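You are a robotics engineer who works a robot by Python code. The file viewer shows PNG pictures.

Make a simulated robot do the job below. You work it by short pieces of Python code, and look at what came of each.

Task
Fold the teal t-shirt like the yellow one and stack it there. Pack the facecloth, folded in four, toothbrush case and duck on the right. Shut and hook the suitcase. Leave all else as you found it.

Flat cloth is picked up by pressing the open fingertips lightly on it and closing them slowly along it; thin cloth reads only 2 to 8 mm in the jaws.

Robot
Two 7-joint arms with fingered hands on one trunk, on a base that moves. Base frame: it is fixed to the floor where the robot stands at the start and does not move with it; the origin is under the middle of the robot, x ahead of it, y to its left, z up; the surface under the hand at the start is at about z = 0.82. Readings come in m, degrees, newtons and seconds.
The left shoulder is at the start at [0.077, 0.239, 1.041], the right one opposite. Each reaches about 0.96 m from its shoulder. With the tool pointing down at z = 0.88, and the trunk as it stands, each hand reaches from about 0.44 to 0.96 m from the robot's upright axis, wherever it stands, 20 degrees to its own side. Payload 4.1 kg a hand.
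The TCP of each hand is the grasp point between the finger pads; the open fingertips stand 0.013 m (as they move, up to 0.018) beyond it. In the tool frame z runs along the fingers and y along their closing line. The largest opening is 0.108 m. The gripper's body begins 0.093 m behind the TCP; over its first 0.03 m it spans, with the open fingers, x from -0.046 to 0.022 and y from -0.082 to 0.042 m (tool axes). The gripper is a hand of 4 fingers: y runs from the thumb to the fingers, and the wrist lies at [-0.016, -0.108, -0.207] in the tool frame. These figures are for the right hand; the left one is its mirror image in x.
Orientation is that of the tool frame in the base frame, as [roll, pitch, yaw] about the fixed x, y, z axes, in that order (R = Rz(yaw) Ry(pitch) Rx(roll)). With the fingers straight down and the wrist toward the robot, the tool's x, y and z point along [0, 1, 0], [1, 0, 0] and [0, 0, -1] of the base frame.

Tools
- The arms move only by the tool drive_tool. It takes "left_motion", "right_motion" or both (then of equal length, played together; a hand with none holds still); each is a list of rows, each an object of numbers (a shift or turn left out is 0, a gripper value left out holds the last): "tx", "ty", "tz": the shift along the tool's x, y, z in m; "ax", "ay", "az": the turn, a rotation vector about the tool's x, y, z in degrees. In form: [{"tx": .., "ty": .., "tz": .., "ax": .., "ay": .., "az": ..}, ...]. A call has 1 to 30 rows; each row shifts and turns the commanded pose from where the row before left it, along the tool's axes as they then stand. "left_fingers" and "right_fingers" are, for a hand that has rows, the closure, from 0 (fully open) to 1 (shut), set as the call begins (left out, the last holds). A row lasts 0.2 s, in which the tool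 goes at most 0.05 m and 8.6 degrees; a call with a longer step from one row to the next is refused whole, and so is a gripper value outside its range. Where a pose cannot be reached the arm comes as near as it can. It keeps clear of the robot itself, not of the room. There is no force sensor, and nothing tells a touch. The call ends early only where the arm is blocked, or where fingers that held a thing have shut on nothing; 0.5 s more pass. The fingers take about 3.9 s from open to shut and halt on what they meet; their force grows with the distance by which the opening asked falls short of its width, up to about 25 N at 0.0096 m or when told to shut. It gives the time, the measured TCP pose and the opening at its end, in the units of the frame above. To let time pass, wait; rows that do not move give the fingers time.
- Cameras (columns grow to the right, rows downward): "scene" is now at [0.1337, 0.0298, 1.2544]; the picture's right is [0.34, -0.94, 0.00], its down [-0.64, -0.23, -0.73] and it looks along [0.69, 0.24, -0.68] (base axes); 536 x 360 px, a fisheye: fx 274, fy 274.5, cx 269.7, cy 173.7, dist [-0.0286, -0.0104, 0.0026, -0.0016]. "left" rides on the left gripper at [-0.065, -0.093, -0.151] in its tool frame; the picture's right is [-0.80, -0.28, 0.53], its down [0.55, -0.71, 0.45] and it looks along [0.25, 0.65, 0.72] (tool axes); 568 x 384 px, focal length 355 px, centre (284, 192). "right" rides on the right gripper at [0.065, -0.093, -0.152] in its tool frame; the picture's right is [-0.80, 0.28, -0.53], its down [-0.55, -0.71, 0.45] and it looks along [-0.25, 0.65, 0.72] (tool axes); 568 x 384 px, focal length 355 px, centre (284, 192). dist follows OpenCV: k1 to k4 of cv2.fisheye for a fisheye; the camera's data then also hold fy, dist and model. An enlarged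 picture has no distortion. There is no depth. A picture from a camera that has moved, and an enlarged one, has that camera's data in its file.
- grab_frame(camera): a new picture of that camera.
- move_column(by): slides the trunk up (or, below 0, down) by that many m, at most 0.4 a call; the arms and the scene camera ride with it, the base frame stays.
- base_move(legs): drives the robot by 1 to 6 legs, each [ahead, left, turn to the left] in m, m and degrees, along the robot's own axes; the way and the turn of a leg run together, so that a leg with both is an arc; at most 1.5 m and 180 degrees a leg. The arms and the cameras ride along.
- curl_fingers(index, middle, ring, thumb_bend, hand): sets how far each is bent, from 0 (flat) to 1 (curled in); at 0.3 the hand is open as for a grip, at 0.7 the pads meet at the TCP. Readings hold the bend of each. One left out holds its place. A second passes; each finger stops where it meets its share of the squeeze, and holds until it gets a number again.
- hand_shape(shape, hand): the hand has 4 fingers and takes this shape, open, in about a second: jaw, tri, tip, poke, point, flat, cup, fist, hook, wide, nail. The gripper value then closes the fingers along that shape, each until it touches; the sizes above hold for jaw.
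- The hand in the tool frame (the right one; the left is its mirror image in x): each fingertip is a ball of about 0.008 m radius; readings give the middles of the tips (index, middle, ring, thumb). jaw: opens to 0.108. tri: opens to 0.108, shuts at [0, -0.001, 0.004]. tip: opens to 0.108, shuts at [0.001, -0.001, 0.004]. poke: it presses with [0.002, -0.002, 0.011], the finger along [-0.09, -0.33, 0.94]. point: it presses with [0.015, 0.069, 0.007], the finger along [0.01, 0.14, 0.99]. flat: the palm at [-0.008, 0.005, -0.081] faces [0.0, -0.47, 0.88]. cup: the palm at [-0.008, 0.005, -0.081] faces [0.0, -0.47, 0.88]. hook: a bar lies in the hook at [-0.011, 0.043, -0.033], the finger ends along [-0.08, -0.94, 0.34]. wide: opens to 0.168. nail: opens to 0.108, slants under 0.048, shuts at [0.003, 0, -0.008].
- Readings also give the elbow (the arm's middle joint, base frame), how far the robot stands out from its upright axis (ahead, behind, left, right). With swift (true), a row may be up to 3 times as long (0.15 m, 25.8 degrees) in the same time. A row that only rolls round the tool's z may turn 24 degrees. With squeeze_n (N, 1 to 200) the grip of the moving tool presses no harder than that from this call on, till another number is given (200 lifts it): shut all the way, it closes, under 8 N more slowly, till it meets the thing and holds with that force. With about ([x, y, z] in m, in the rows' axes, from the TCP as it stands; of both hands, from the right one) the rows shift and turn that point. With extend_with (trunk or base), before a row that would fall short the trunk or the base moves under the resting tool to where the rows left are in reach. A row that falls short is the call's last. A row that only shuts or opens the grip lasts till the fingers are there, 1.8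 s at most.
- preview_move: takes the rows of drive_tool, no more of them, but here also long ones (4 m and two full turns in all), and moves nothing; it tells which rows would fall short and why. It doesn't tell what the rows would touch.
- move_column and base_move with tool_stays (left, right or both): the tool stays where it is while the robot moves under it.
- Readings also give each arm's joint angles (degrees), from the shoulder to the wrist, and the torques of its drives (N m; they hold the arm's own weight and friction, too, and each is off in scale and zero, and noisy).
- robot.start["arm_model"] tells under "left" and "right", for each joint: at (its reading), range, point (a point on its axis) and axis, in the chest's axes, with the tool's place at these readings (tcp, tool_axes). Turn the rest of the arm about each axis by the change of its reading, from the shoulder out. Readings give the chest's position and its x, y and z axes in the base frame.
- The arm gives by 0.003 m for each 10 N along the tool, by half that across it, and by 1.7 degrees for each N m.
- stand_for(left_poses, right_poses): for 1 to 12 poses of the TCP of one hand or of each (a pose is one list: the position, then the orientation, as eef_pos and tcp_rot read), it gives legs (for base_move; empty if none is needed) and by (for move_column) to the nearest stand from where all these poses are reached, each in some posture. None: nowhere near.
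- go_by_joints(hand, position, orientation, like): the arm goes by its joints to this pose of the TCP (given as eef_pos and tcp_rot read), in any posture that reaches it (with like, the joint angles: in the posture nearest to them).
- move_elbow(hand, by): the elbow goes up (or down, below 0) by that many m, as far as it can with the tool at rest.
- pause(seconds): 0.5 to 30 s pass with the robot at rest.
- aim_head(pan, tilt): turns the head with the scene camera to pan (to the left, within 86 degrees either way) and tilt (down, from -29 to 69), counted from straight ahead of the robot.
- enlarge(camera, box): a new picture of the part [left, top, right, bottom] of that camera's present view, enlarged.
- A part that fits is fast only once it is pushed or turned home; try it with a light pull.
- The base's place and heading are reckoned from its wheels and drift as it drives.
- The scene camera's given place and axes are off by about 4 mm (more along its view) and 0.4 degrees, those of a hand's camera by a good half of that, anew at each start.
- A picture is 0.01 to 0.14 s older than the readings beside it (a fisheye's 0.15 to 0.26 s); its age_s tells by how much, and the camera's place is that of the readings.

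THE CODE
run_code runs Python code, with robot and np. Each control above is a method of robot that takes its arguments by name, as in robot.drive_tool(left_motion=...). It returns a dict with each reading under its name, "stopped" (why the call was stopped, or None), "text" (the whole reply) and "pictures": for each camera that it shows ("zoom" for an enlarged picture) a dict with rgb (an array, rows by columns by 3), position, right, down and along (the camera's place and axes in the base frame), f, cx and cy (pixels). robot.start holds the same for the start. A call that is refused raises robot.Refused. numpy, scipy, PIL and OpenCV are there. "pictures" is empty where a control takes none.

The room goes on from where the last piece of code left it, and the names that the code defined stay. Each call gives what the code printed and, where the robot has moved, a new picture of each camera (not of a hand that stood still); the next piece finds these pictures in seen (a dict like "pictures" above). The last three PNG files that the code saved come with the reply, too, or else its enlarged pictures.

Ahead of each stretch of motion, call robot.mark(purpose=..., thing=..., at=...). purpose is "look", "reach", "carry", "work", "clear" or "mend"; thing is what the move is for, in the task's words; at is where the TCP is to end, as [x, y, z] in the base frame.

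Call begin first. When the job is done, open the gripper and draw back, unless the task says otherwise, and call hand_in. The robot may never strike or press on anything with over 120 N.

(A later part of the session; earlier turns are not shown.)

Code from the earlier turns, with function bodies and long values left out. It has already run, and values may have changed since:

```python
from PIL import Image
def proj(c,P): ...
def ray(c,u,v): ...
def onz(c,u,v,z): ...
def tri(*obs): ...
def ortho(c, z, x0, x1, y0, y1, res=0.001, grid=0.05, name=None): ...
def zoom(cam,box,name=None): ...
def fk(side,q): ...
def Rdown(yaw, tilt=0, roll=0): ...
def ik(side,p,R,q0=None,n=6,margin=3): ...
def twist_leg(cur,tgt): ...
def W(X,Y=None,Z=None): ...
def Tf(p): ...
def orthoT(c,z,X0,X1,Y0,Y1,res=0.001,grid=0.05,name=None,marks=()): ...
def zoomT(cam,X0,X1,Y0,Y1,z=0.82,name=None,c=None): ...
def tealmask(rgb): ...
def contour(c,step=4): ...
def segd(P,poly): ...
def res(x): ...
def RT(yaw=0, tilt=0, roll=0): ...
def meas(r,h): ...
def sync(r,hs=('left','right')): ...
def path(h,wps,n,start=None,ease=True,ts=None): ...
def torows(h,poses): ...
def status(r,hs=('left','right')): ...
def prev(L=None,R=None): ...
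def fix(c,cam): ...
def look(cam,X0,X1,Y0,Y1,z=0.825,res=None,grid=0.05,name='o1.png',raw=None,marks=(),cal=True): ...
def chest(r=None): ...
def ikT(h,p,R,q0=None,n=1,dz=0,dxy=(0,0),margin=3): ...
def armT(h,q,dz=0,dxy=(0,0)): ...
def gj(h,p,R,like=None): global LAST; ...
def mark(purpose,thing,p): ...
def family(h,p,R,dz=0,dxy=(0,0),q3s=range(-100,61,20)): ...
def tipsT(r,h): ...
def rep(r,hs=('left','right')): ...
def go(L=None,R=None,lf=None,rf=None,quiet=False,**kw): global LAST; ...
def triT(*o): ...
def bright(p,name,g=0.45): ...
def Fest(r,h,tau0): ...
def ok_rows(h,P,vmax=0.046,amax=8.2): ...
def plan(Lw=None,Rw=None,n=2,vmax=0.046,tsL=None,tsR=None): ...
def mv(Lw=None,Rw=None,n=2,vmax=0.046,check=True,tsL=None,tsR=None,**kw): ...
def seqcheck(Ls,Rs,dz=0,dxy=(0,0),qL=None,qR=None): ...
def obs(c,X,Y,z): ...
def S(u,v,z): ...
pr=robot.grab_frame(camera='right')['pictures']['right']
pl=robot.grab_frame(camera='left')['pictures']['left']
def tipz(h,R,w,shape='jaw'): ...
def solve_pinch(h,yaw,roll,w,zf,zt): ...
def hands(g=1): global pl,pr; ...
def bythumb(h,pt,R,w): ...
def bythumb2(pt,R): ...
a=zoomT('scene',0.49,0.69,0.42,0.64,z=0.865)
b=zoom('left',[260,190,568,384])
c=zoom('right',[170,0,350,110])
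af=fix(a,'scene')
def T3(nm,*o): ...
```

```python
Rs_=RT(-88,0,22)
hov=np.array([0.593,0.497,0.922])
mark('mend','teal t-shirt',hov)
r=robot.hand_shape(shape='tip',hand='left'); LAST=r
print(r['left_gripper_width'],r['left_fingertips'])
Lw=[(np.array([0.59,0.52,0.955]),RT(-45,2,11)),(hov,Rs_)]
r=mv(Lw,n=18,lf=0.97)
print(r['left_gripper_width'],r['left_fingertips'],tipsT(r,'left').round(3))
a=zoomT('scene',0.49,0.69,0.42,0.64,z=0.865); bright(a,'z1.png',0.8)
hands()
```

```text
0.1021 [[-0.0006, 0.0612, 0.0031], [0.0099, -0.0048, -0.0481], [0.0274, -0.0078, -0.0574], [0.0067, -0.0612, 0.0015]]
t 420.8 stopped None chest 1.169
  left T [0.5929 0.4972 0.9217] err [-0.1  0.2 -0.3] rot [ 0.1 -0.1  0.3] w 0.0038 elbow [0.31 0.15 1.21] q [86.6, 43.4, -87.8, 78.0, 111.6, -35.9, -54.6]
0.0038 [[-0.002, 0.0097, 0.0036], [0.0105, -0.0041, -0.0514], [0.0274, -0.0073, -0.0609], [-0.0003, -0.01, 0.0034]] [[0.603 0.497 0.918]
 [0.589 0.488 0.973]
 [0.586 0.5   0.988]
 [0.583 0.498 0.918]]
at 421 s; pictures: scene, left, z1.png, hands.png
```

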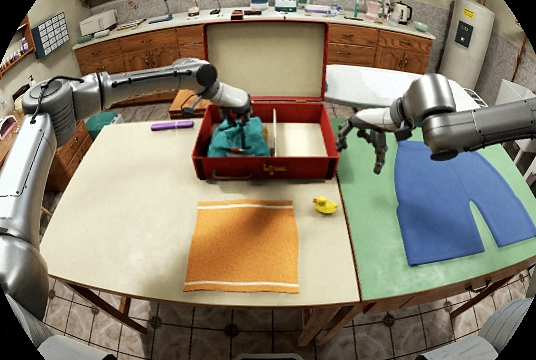

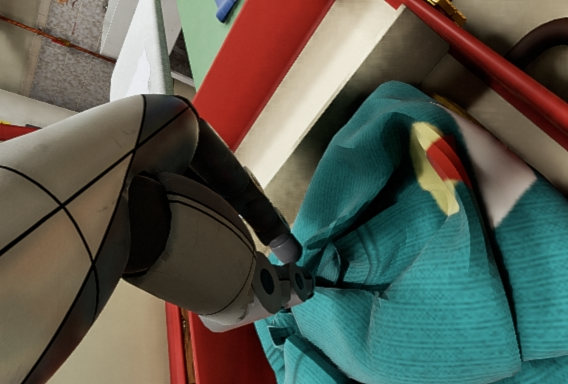

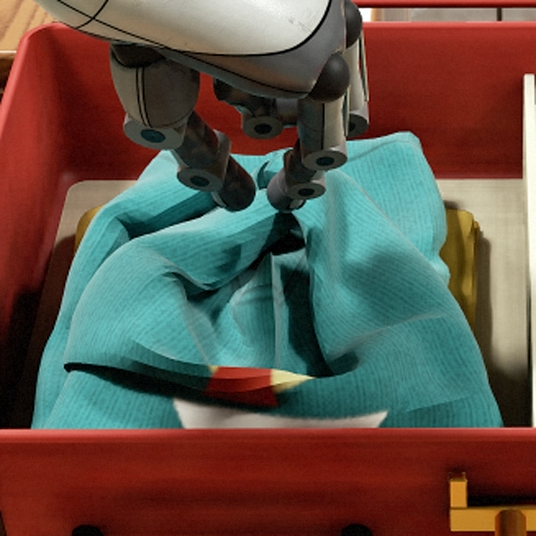

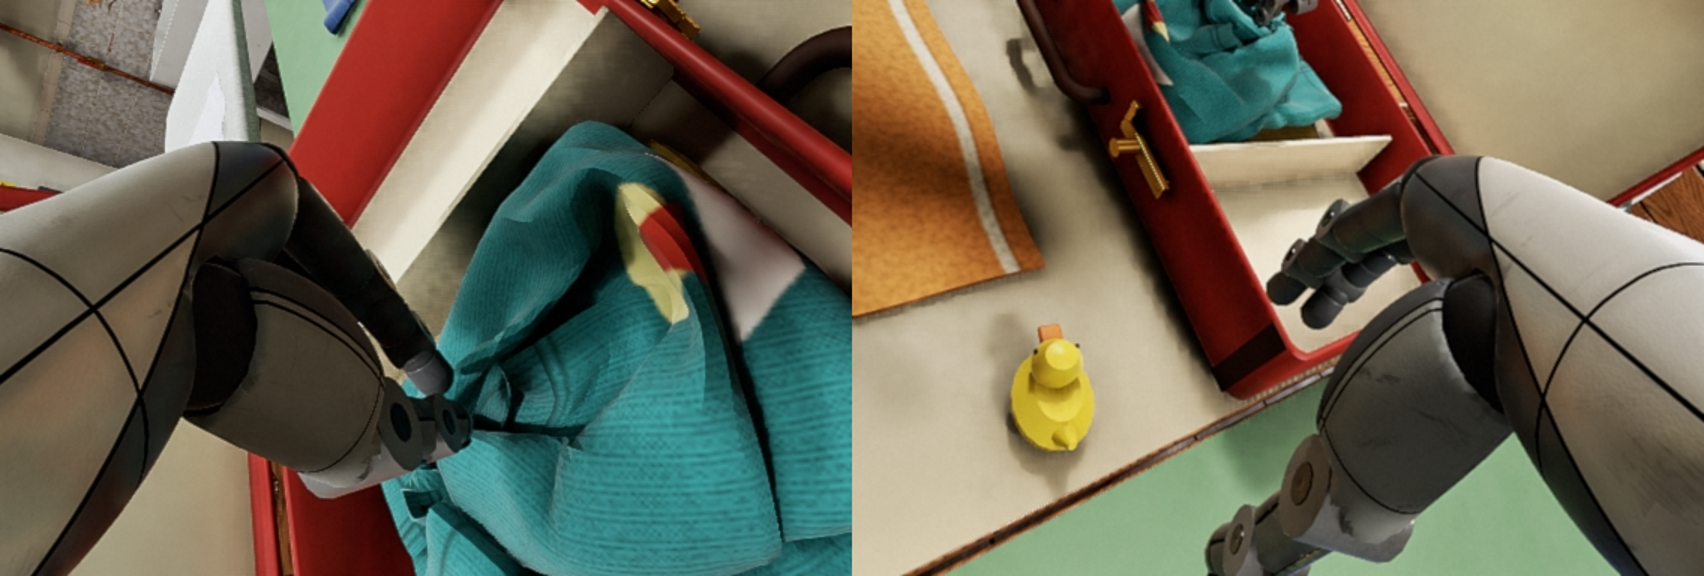

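```python
p1=np.array([0.592,0.504,0.880]); p2=np.array([0.589,0.52,0.881]); p3=np.array([0.586,0.565,0.885])
mark('mend','teal t-shirt',p3)
r=mv([(p1,Rs_)],n=4,quiet=True); rep(r,['left'])
a=zoomT('scene',0.49,0.69,0.42,0.64,z=0.865); bright(a,'z0.png',0.8)
L=path('left',[(p2,Rs_),(p3,Rs_)],19,ease=False,ts=[0.45,1])
r=go(L,None,lf=0.0); rep(r,['left'])
print(tipsT(r,'left').round(3))
a=zoomT('scene',0.49,0.69,0.42,0.64,z=0.865); bright(a,'z1.png',0.8)
hands()
```

```text
left z 0.8808 err [0.1 0.2 0.8] tips [-0.002, 0.0097, 0.0036] [-0.0003, -0.01, 0.0034] tipz [0.8767 0.8776] w 0.0038 tq [18.12, 8.44, 6.98, -1.57, -0.46, 0.59, 0.0]
t 431.8 stopped None chest 1.17
  left T [0.5853 0.5657 0.886 ] err [-0.7  0.7  1. ] rot [ 0.1 -0.1  0.3] w 0.101 elbow [0.39 0.17 1.15] q [81.3, 28.5, -75.3, 45.3, 116.1, -49.0, -76.0]
left z 0.886 err [-0.7  0.7  1. ] tips [0.0003, 0.0607, 0.0035] [0.0068, -0.0612, 0.002] tipz [0.8827 0.8869] w 0.101 tq [19.76, 8.58, 5.22, -0.51, -0.3, 0.46, -0.05]
[[0.646 0.569 0.883]
 [0.582 0.556 0.938]
 [0.578 0.568 0.953]
 [0.524 0.571 0.887]]
at 432 s; pictures: scene, left, z0.png, z1.png, hands.png
```

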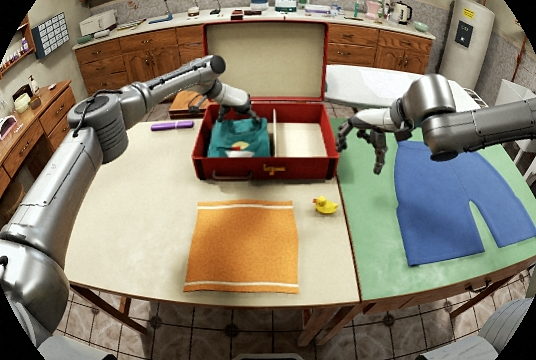

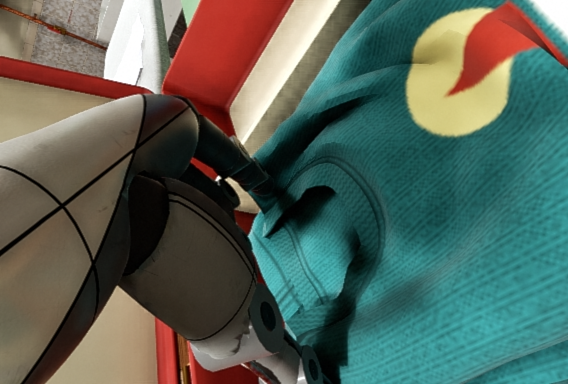

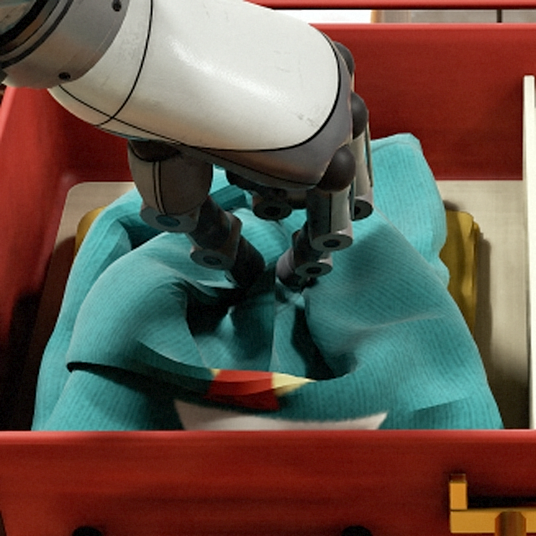

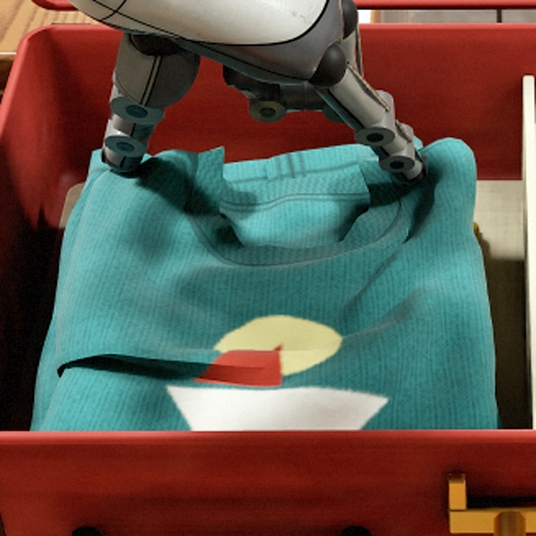

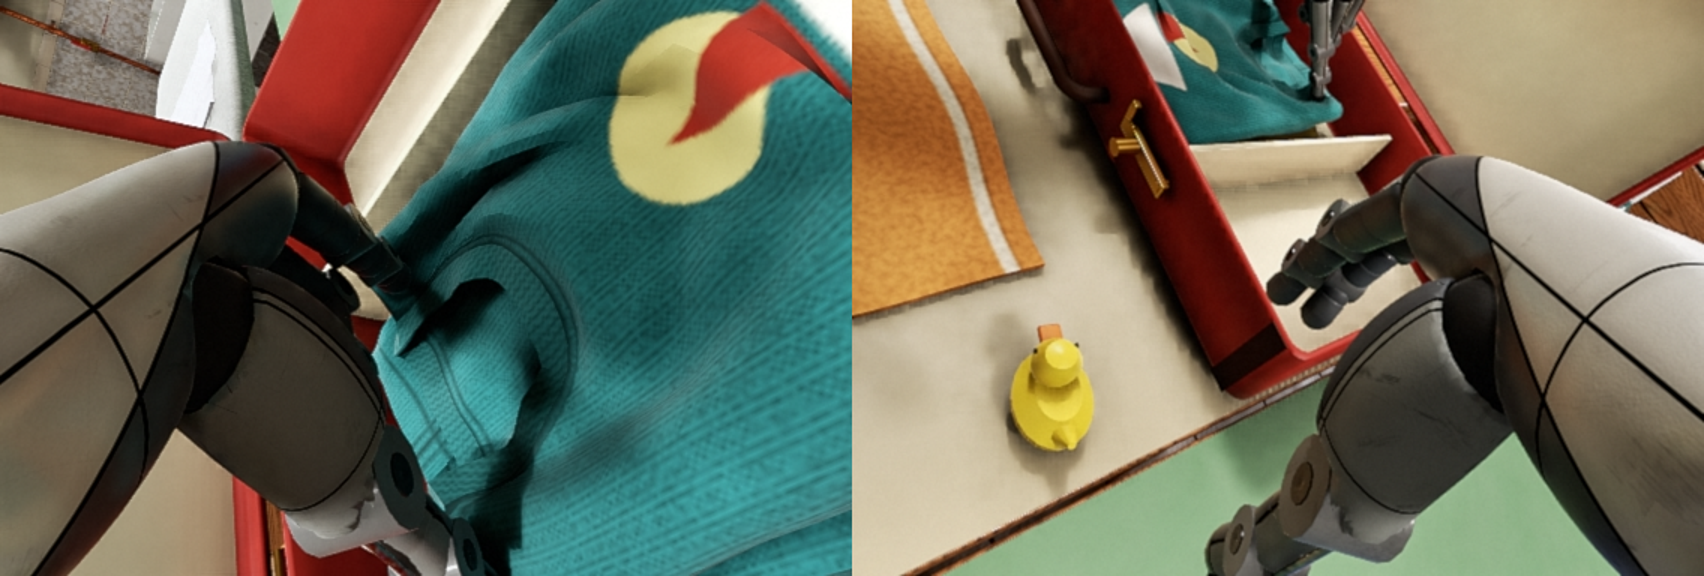

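```python
p4=np.array([0.586,0.581,0.877]); R4=RT(-88,0,26)
r=mv([(p4,R4)],n=4,quiet=True); rep(r,['left'])
a=zoomT('scene',0.49,0.69,0.42,0.64,z=0.865); bright(a,'z0.png',0.8)
up=np.array([0.586,0.56,0.945])
mark('clear','teal t-shirt',up)
r=mv([(np.array([0.586,0.579,0.90]),R4),(up,R4)],n=5); rep(r,['left'])
a=zoomT('scene',0.49,0.69,0.42,0.64,z=0.865); bright(a,'z1.png',0.8)
hands()
```

```text
left z 0.8778 err [0.5 0.3 0.8] tips [0.0003, 0.0607, 0.0035] [0.0068, -0.0612, 0.002] tipz [0.8745 0.8792] w 0.101 tq [20.17, 9.65, 4.56, -0.37, -0.41, 0.55, 0.02]
t 437.6 stopped None chest 1.171
  left T [0.5857 0.5602 0.9459] err [-0.3  0.2  0.9] rot [-0.1 -0.   0.2] w 0.101 elbow [0.35 0.16 1.2 ] q [86.0, 36.4, -81.1, 59.8, 115.8, -42.5, -68.1]
left z 0.9459 err [-0.3  0.2  0.9] tips [0.0003, 0.0607, 0.0035] [0.0068, -0.0612, 0.002] tipz [0.9429 0.9471] w 0.101 tq [19.49, 8.61, 6.48, -1.52, -0.41, 0.62, 0.0]
at 438 s; pictures: scene, left, z0.png, z1.png, hands.png
```

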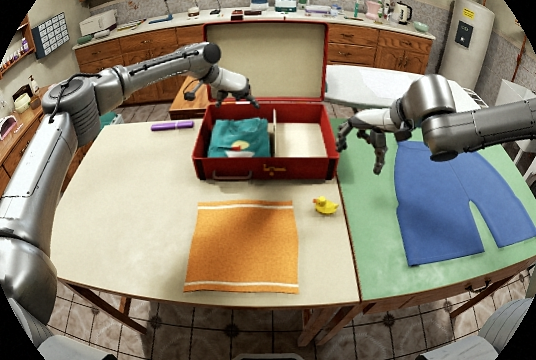

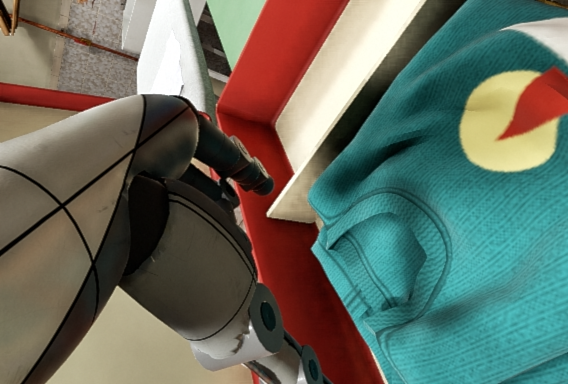

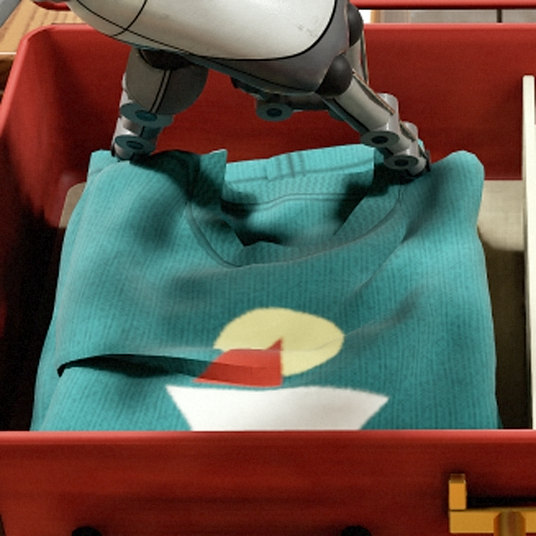

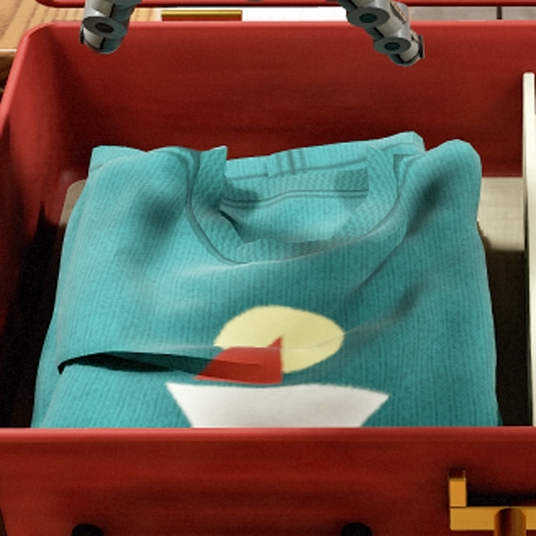

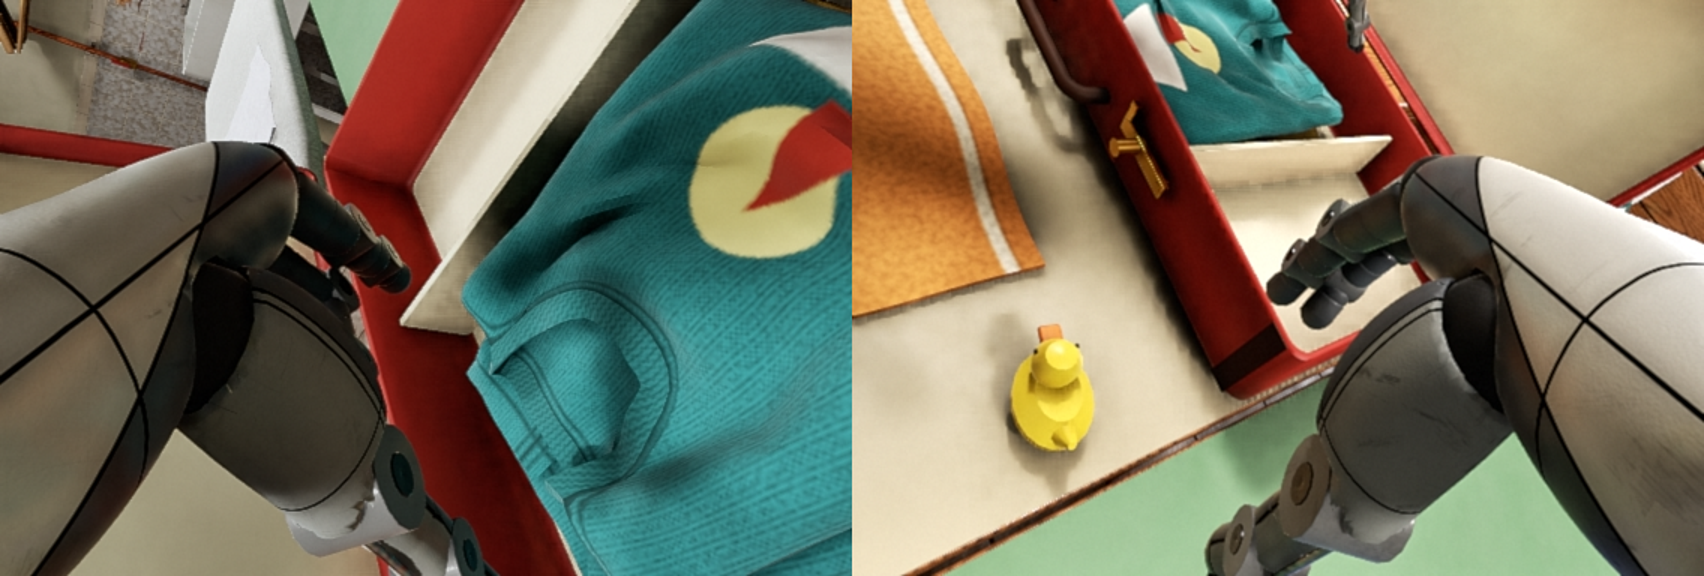

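```python
af=fix(a,'scene'); s=1.5
def T4(nm,*o): print(nm,triT(*o))
T4('sail tip',(af,281,337),(pl,746/s,211/s),(pr,(1198-852)/s,48/s))
T4('white right tip',(af,389,396),(pl,751/s,46/s),(pr,(1185-852)/s,90/s))
T4('front neck bottom',(af,268,243),(pl,640/s,380/s))
T4('right shoulder',(af,468,142),(pl,468/s,285/s))
T4('right neck pt',(af,372,146),(pl,490/s,372/s))
T4('left neck pt',(af,226,147),(pl,550/s,490/s))
T4('hem right',(af,414,133),(pl,468/s,375/s),(pr,(1342-852)/s,112/s))
orthoT(af,0.878,0.47,0.71,0.39,0.63,0.24/800,0.02,'o1.png',())
```

```text
sail tip (array([0.5983, 0.4617, 0.8711]), [0.0011, 0.0018, 0.0025])
white right tip (array([0.6441, 0.4247, 0.8722]), [0.0019, 0.0008, 0.0021])
front neck bottom (array([0.5834, 0.5371, 0.8603]), [0.0019, 0.0019])
right shoulder (array([0.6696, 0.5792, 0.8846]), [0.001, 0.001])
right neck pt (array([0.6269, 0.5964, 0.873 ]), [0.0013, 0.0013])
left neck pt (array([0.5622, 0.5903, 0.8747]), [0.0001, 0.0001])
hem right (array([0.6466, 0.6273, 0.8563]), [0.0034, 0.0031, 0.004])
at 438 s; pictures: o1.png
```

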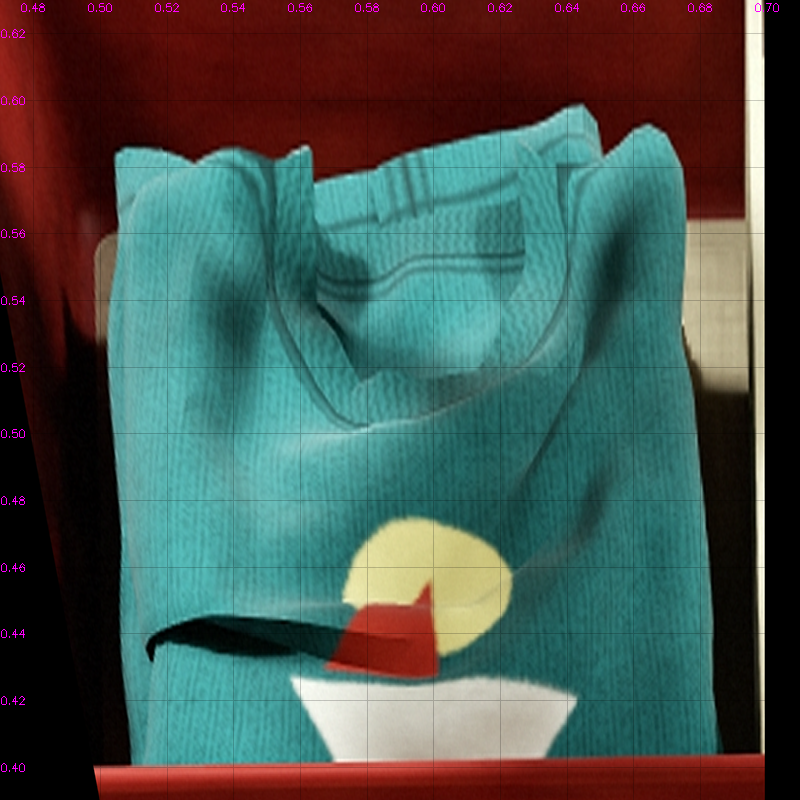

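```python
R5=RT(-88,5,26)
q1=np.array([0.590,0.545,0.871]); q2=np.array([0.589,0.573,0.871])
mark('mend','teal t-shirt',q2)
r=mv([(np.array([0.59,0.543,0.90]),R5),(q1,R5)],n=5,quiet=True); rep(r,['left'])
r=mv([(q2,R5)],n=5,quiet=True); rep(r,['left'])
a=zoomT('scene',0.49,0.69,0.42,0.64,z=0.865); bright(a,'z0.png',0.8)
hands()
```

```text
left z 0.8718 err [ 0.  -0.   0.8] tips [0.0003, 0.0613, 0.0031] [0.0068, -0.0612, 0.002] tipz [0.8738 0.8683] w 0.0996 tq [18.76, 8.47, 6.3, -0.39, -0.3, 0.6, 0.03]
left z 0.8716 err [ 0.1 -0.1  0.6] tips [0.0, 0.0604, 0.0029] [0.0068, -0.0612, 0.002] tipz [0.8735 0.8682] w 0.1034 tq [19.48, 9.36, 4.87, 0.35, -0.28, 0.56, 0.01]
at 443 s; pictures: scene, left, z0.png, hands.png
```

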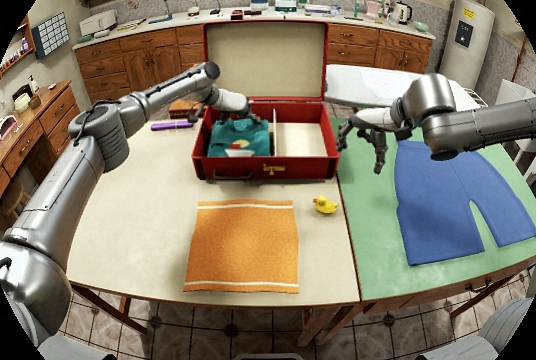

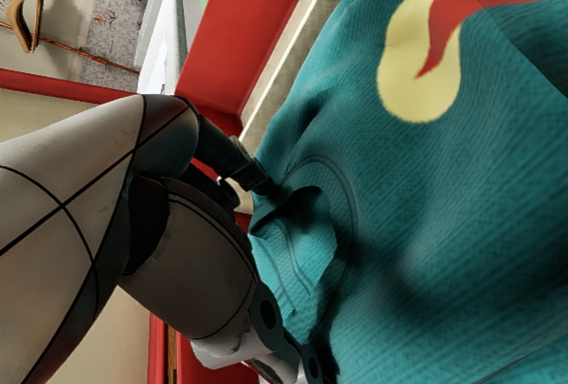

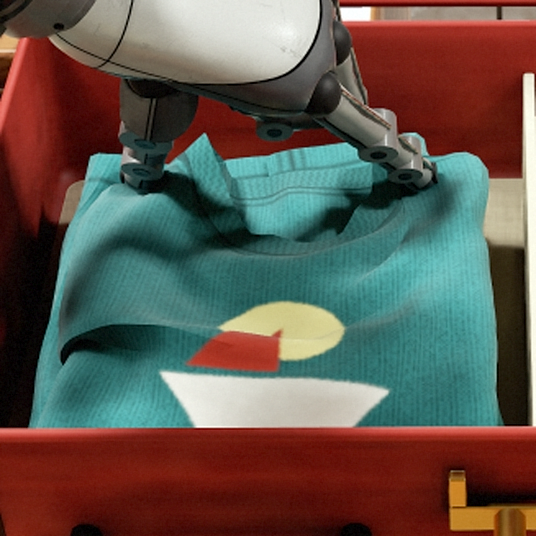

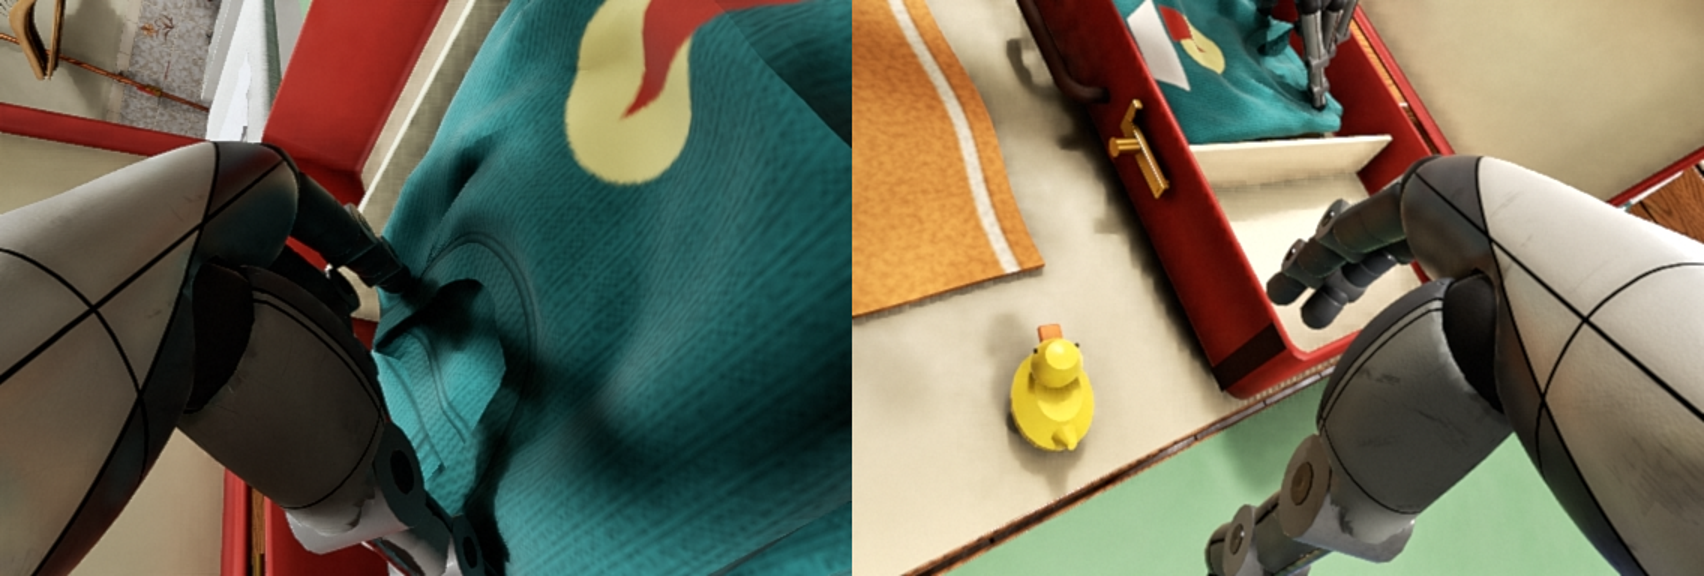

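```python
R6=RT(-88,5,30)
q3=np.array([0.587,0.588,0.869])
r=mv([(q3,R6)],n=3,quiet=True); rep(r,['left'])
up=np.array([0.575,0.50,0.96])
mark('clear','teal t-shirt',up)
r=mv([(np.array([0.587,0.587,0.895]),R6),(np.array([0.585,0.565,0.935]),RT(-85,5,26)),(up,RT(-70,3,16))],n=8)
a=zoomT('scene',0.49,0.69,0.42,0.64,z=0.865); bright(a,'z1.png',0.8)
hands()
```

```text
left z 0.8695 err [-0.2 -0.   0.5] tips [0.0, 0.0604, 0.0029] [0.0068, -0.0612, 0.002] tipz [0.8714 0.8667] w 0.1034 tq [19.99, 9.53, 4.52, 0.72, -0.29, 0.59, 0.03]
t 446.5 stopped None chest 1.17
  left T [0.5748 0.5003 0.9602] err [-0.2  0.3  0.2] rot [ 0.1 -0.1  0.3] w 0.1034 elbow [0.3  0.14 1.26] q [94.9, 46.4, -98.4, 81.9, 110.5, -28.8, -30.4]
at 447 s; pictures: scene, left, z1.png, hands.png
```

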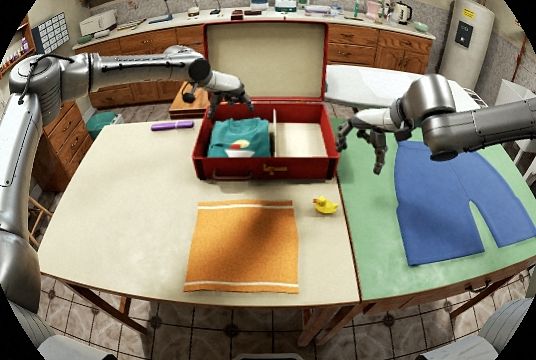

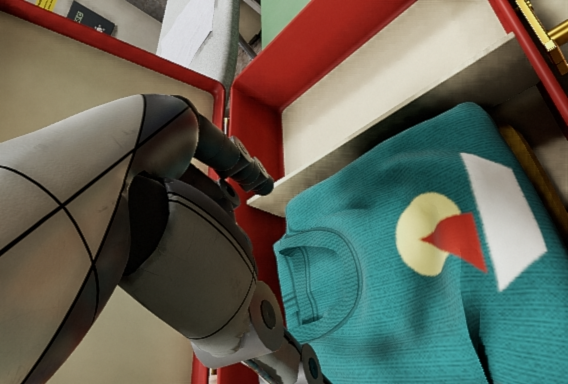

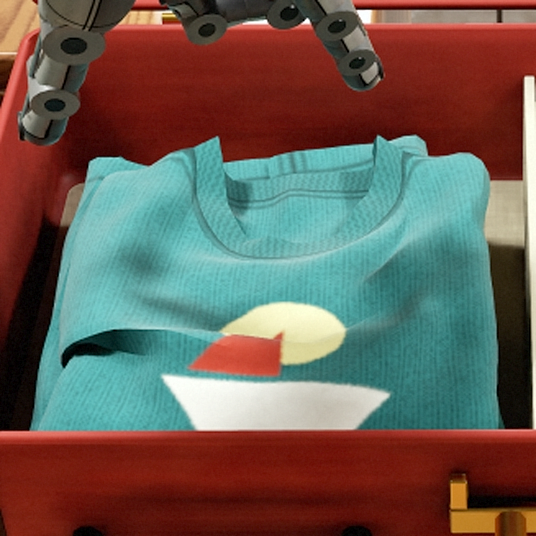

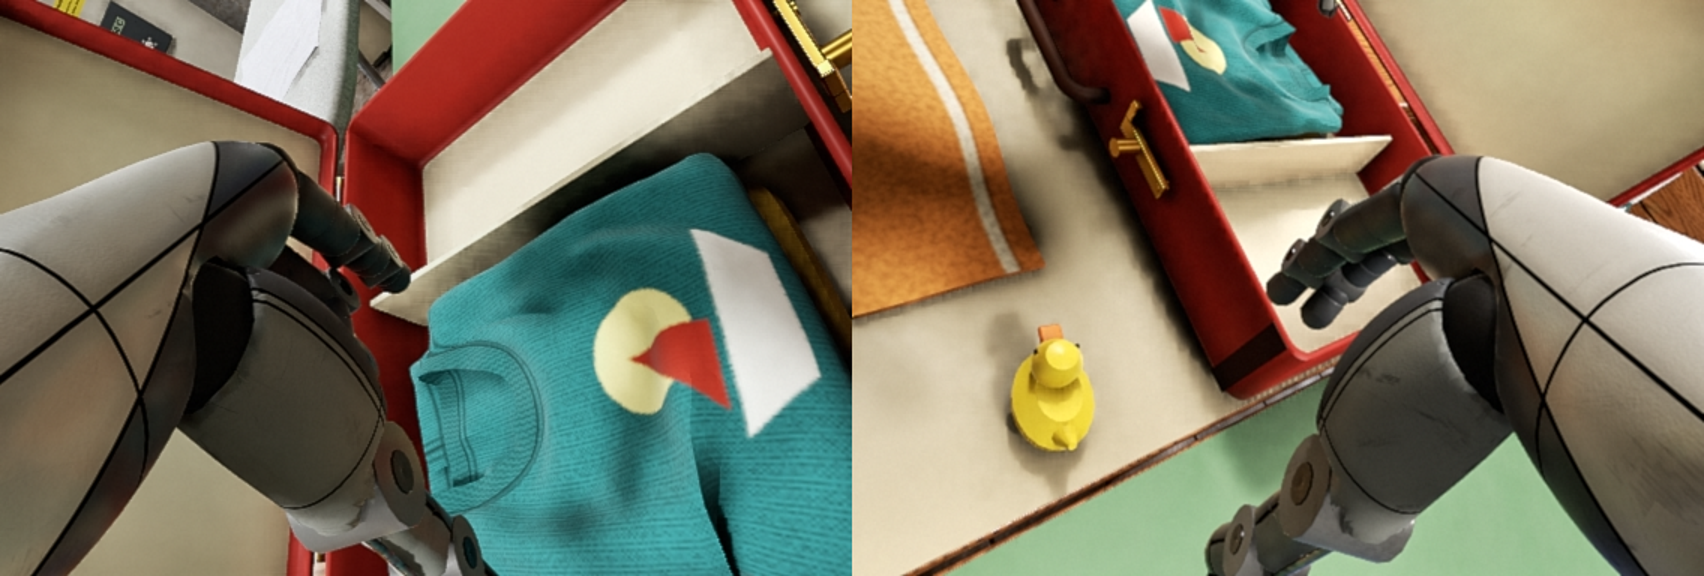

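```python
ps=look('scene',0.46,0.88,-0.04,0.38,z=0.823,name='o1.png',grid=0.02)
def armq(h,q,dz,dxy): return armT(h,q,dz,dxy)[[3,5]].round(2).tolist()
for dy,dz in ((-0.09,0.0),(-0.09,0.06),(-0.13,0.0),(-0.13,0.05)):
    print('dy',dy,'dz',dz)
    Ls=[(np.array([0.535,0.055,0.838]),RT(-15,2,0)),(np.array([0.535,0.16,0.93]),RT(-12,0,0)),(np.array([0.535,0.26,0.85]),RT(-10,-15,0))]
    Rs=[(np.array([0.725,0.055,0.838]),RT(15,2,0)),(np.array([0.725,0.16,0.93]),RT(12,0,0)),(np.array([0.725,0.26,0.85]),RT(10,-15,0))]
    seqcheck(Ls,Rs,dz=dz,dxy=(-0.04,dy),qL=[60,40,-70,115,40,-70,60],qR=[60,40,-70,115,40,-70,60])
```

```text
dy -0.09 dz 0.0
0.0 [   6.    9.  -36.  141.   -5. -105.   22.] 0.0 [  14.   19.  -48.  141.   -3. -105.   42.] gap 0.19 elb [ 0.37 -0.25  0.79] [ 0.99 -0.19  0.82]
0.0 [  34.   22.  -33.  133.   21. -112.   44.] 0.0 [  38.   25.  -39.  133.   22. -112.   53.] gap 0.19 elb [ 0.3  -0.07  0.89] [ 0.99 -0.04  0.91]
0.0 [  41.   17.  -30.  101.   27. -104.   35.] 0.0 [  43.   19.  -35.  101.   29. -103.   42.] gap 0.19 elb [ 0.34 -0.03  0.91] [ 0.95 -0.01  0.92]
dy -0.09 dz 0.06
0.0 [ 33.  49. -78. 138.   3. -83.  79.] 0.0 [ 35.  44. -80. 137.   2. -88.  81.] gap 0.19 elb [ 0.16 -0.12  1.02] [ 1.1  -0.08  1.  ]
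0.0 [ 49.  49. -66. 133.  28. -85.  75.] 0.0 [ 49.  45. -66. 132.  27. -90.  77.] gap 0.19 elb [ 0.17 -0.04  1.09] [ 1.09 -0.01  1.07]
0.0 [ 54.  39. -65. 101.  46. -77.  60.] 0.0 [ 54.  36. -64. 101.  44. -80.  63.] gap 0.19 elb [0.24 0.   1.08] [1.03 0.02 1.07]
dy -0.13 dz 0.0
0.0 [ 44.  52. -75. 140.  15. -84.  80.] 0.0 [ 47.  47. -77. 140.  15. -89.  84.] gap 0.19 elb [ 0.16 -0.11  1.01] [ 1.11 -0.07  1.  ]
0.0 [ 59.  51. -64. 130.  40. -83.  75.] 0.0 [ 60.  48. -65. 129.  38. -87.  78.] gap 0.19 elb [ 0.18 -0.05  1.09] [ 1.09 -0.02  1.08]
0.0 [ 63.  39. -65.  96.  55. -77.  58.] 0.0 [ 63.  37. -65.  96.  53. -79.  61.] gap 0.19 elb [ 0.25 -0.01  1.07] [1.03 0.01 1.06]
dy -0.13 dz 0.05
0.0 [ 40.  50. -78. 134.   9. -79.  80.] 0.0 [ 40.  45. -78. 134.   8. -84.  82.] gap 0.19 elb [ 0.16 -0.12  1.04] [ 1.11 -0.1   1.02]
0.0 [ 55.  50. -68. 127.  33. -79.  75.] 0.0 [ 54.  46. -67. 126.  31. -85.  76.] gap 0.19 elb [ 0.18 -0.06  1.11] [ 1.09 -0.04  1.09]
0.0 [ 60.  38. -68.  93.  51. -73.  57.] 0.0 [ 59.  35. -66.  93.  49. -76.  60.] gap 0.19 elb [ 0.25 -0.01  1.1 ] [ 1.02 -0.    1.08]
at 447 s; pictures: o1.png
```

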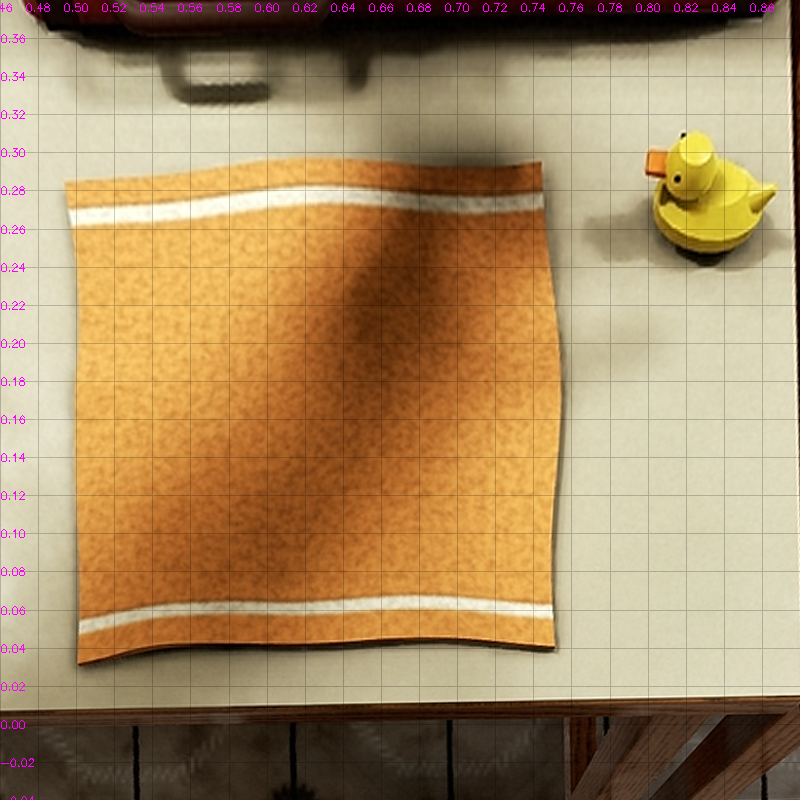

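```python
cur=LAST['robot x, y, heading']; t=W(0.645,-0.437,0)
mark('reach','facecloth',(0.535,0.055,0.87))
r=robot.base_move(legs=[twist_leg(cur,[t[0],t[1],85.3])]); LAST=r; sync(r); status(r)
print(r['robot x, y, heading'],Tf(np.r_[r['robot x, y, heading'][:2],0]))
r=robot.hand_shape(shape='tri',hand='left'); LAST=r
ps=look('scene',0.46,0.88,-0.04,0.38,z=0.823,name='o1.png',grid=0.02)
Lw=[(np.array([0.53,0.22,0.95]),RT(-40,3,6)),(np.array([0.533,0.058,0.875]),RT(-14,2,0))]
Rw=[(np.array([0.78,0.09,0.94]),RT(25,2,0)),(np.array([0.722,0.065,0.875]),RT(16,2,0))]
L,R=plan(Lw,Rw,14); prev(L,R)
```

```text
t 448.5 stopped None chest 1.17
  left T [0.5448 0.3568 0.9599] err [0. 0. 0.] rot [0. 0. 0.] w 0.1034 elbow [ 0.27 -0.    1.26] q [94.9, 46.3, -98.5, 81.9, 110.4, -28.8, -30.3]
  right T [0.854  0.1399 0.9805] err [0. 0. 0.] rot [0. 0. 0.] w 0.0883 elbow [ 1.17 -0.14  1.34] q [107.6, 78.0, -121.5, 131.0, 56.2, -27.8, 56.5]
[1.0784, -0.5811, 85.4] [ 0.64906135 -0.43819805  0.        ]
every row is in reach
left fingertips at the last pose, as now bent (base frame): [[1.034, -0.023, 0.873], [1.014, -0.022, 0.873], [0.977, -0.077, 0.935], [0.979, -0.133, 0.871]]
right fingertips at the last pose, as now bent (base frame): [[1.174, -0.038, 0.872], [1.192, -0.035, 0.873], [1.221, -0.091, 0.935], [1.208, -0.135, 0.87]]
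at 449 s; pictures: scene, right, left, o1.png
```

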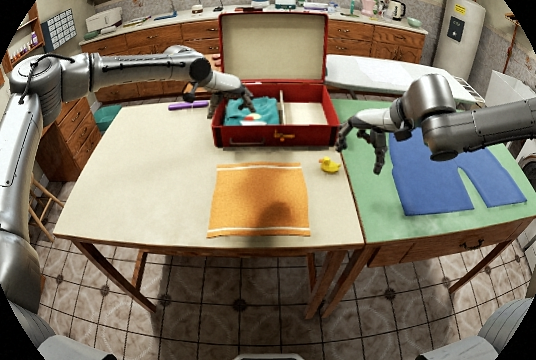

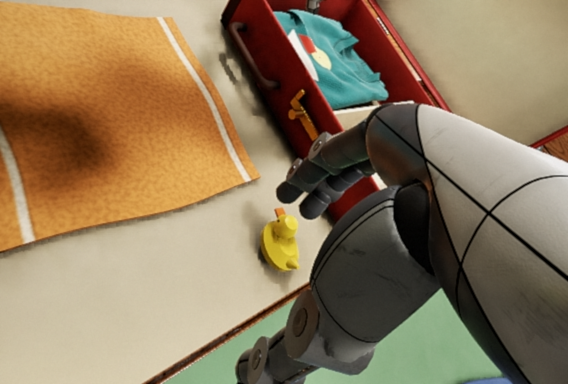

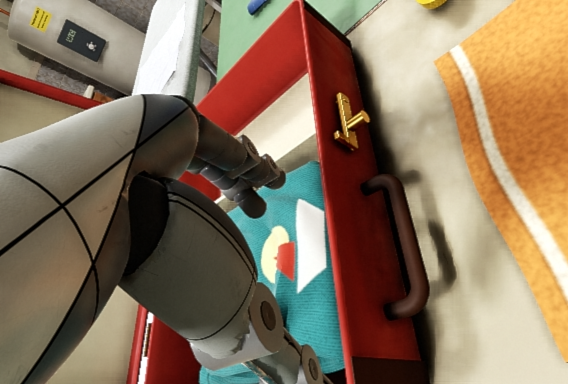

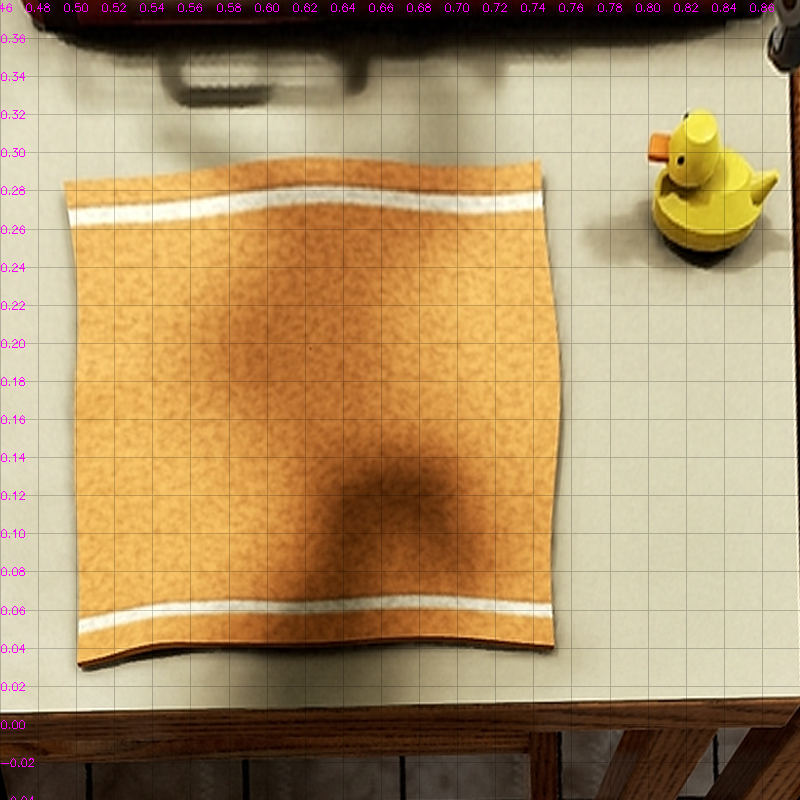

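```python
r=go(L,R,lf=0.5,rf=0.5)
hands()
ps=look('scene',0.46,0.80,-0.04,0.30,z=0.823,name='o1.png',grid=0.02,raw='raw1.png')
```

```text
t 453.3 stopped None chest 1.17
  left T [0.5326 0.0574 0.8754] err [-0.4 -0.6  0.4] rot [-0.1  0.  -0.1] w 0.054 elbow [ 0.16 -0.06  1.18] q [75.6, 59.3, -103.2, 142.3, 19.8, -72.9, 103.6]
  right T [0.7205 0.0644 0.8746] err [-1.5 -0.6 -0.4] rot [ 0.1  0.  -0. ] w 0.0537 elbow [ 1.08 -0.02  1.21] q [84.5, 52.9, -110.3, 139.5, 21.4, -70.5, 110.4]
at 453 s; pictures: scene, right, left, hands.png, raw1.png, o1.png
```

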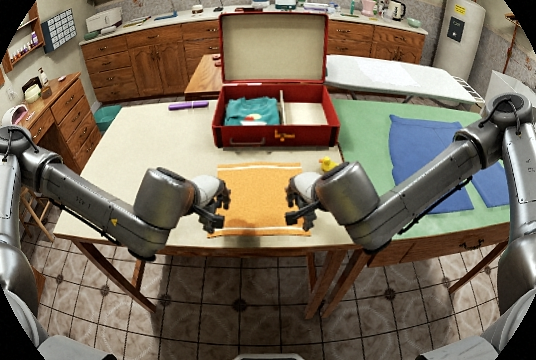

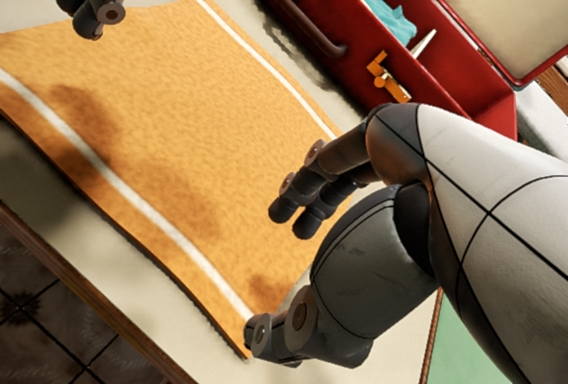

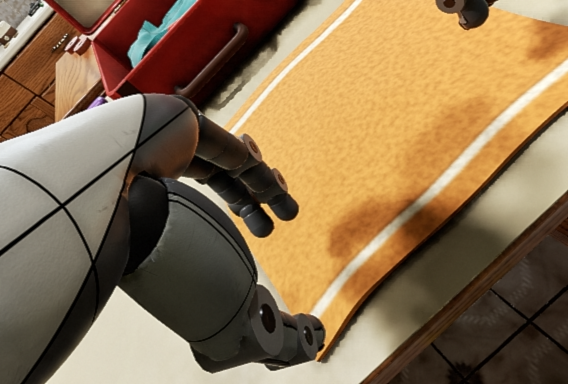

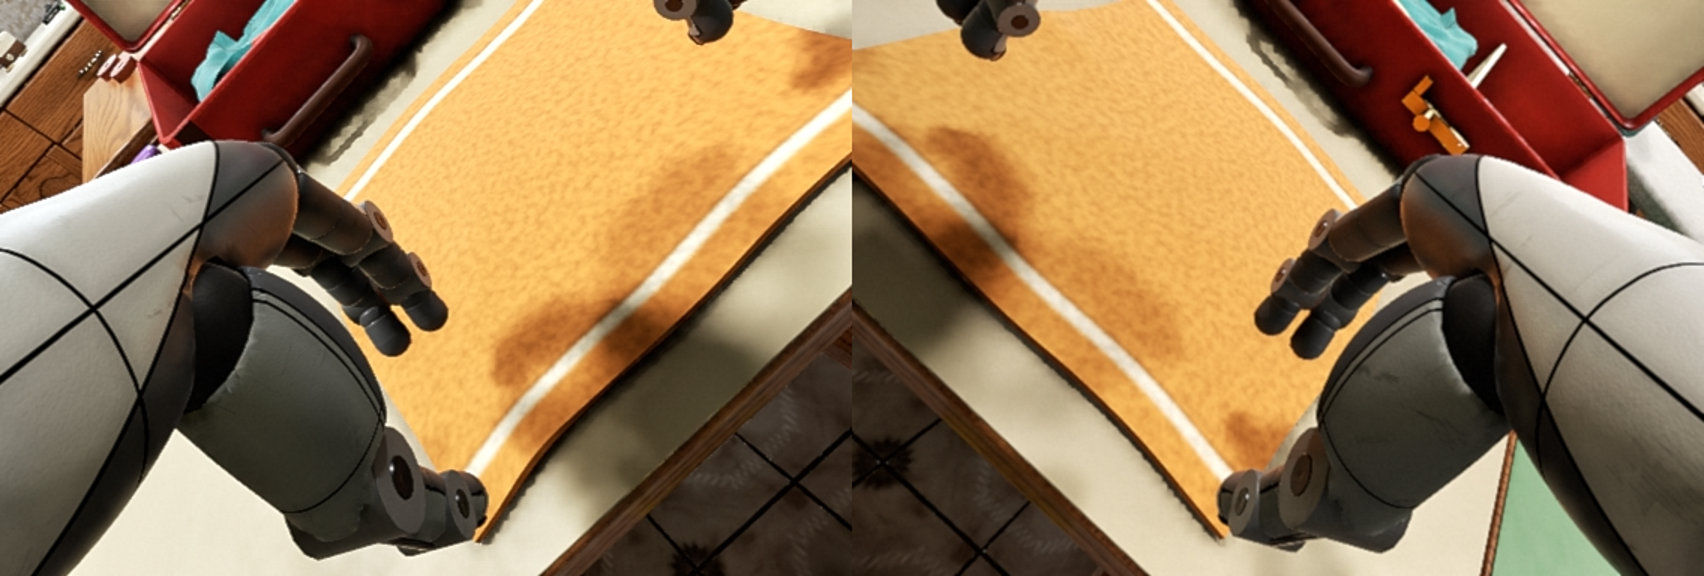

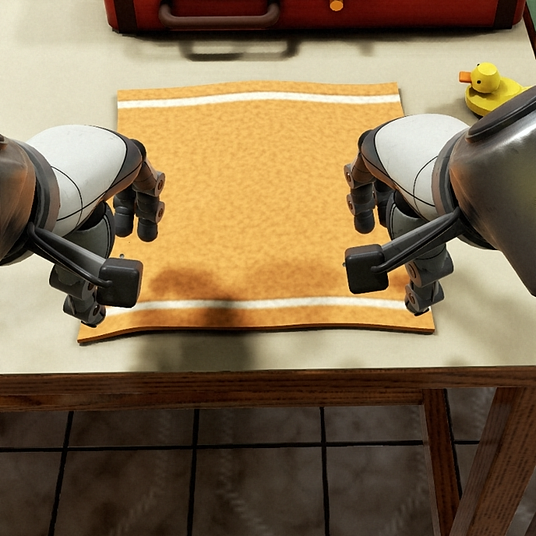

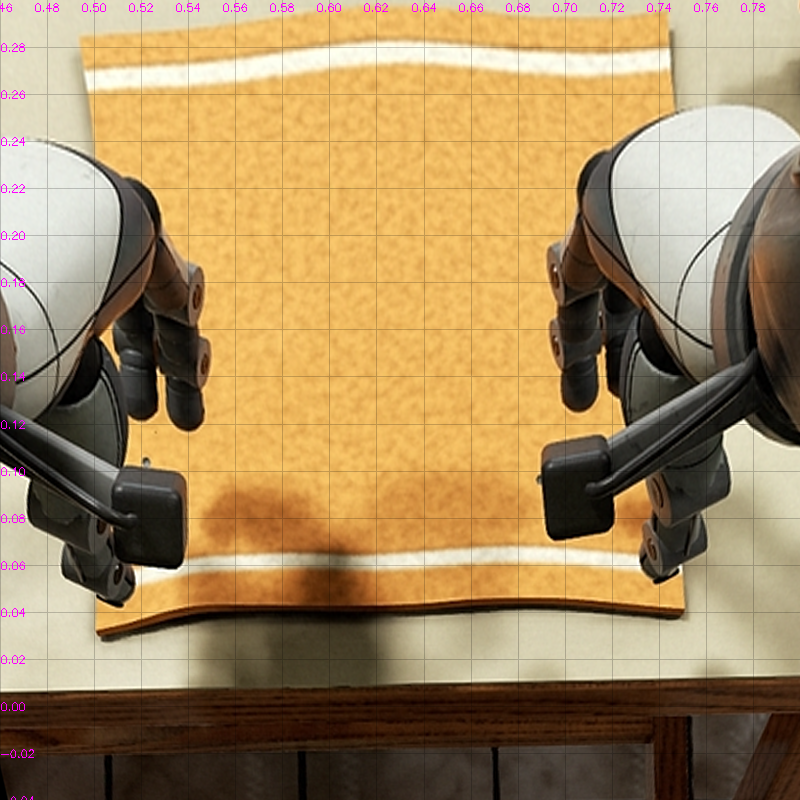

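```python
import cv2
def samp(c,X0,X1,Y0,Y1,z,res=0.0005):
    xs=np.arange(X0,X1,res); ys=np.arange(Y0,Y1,res); G=np.stack(np.meshgrid(xs,ys),-1)
    P=np.concatenate([G,np.full(G.shape[:2]+(1,),z)],-1).reshape(-1,3)
    uv=proj(c,W(P)).reshape(G.shape[0],G.shape[1],2).astype(np.float32)
    g=c['rgb'].astype(np.float32).mean(-1)
    im=cv2.remap(g,uv[...,0],uv[...,1],cv2.INTER_LINEAR)
    return im-cv2.GaussianBlur(im,(0,0),8)
def zscan(c1,c2,X0,X1,Y0,Y1,zs):
    out=[]
    for z in zs:
        a_=samp(c1,X0,X1,Y0,Y1,z); b_=samp(c2,X0-0.002,X1+0.002,Y0-0.004,Y1+0.004,z)
        m=cv2.matchTemplate(b_[:,4:4+a_.shape[1]],a_,cv2.TM_CCOEFF_NORMED); out.append((round(float(m.max()),2),round(float(z),4),(int(m.argmax())-8)*0.5))
    return sorted(out)[-3:]
zl=zoomT('left',0.56,0.70,0.08,0.17,z=0.824); zr=zoomT('right',0.56,0.70,0.08,0.17,z=0.824)
for X0 in (0.57,0.61,0.65): print(X0,zscan(zl,zr,X0,X0+0.04,0.09,0.16,np.arange(0.815,0.835,0.0005)))
orthoT(pl,0.824,0.48,0.64,0.0,0.16,0.0002,0.01,'o2.png',())
orthoT(pr,0.824,0.62,0.78,0.0,0.16,0.0002,0.01,'o3.png',())
```

```text
0.57 [(0.84, 0.817, -4.0), (0.84, 0.818, -4.0), (0.85, 0.8175, -4.0)]
0.61 [(0.79, 0.82, -4.0), (0.82, 0.819, -4.0), (0.82, 0.8195, -4.0)]
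0.65 [(0.8, 0.822, -3.5), (0.83, 0.821, -3.5), (0.83, 0.8215, -3.5)]
at 453 s; pictures: o2.png, o3.png
```

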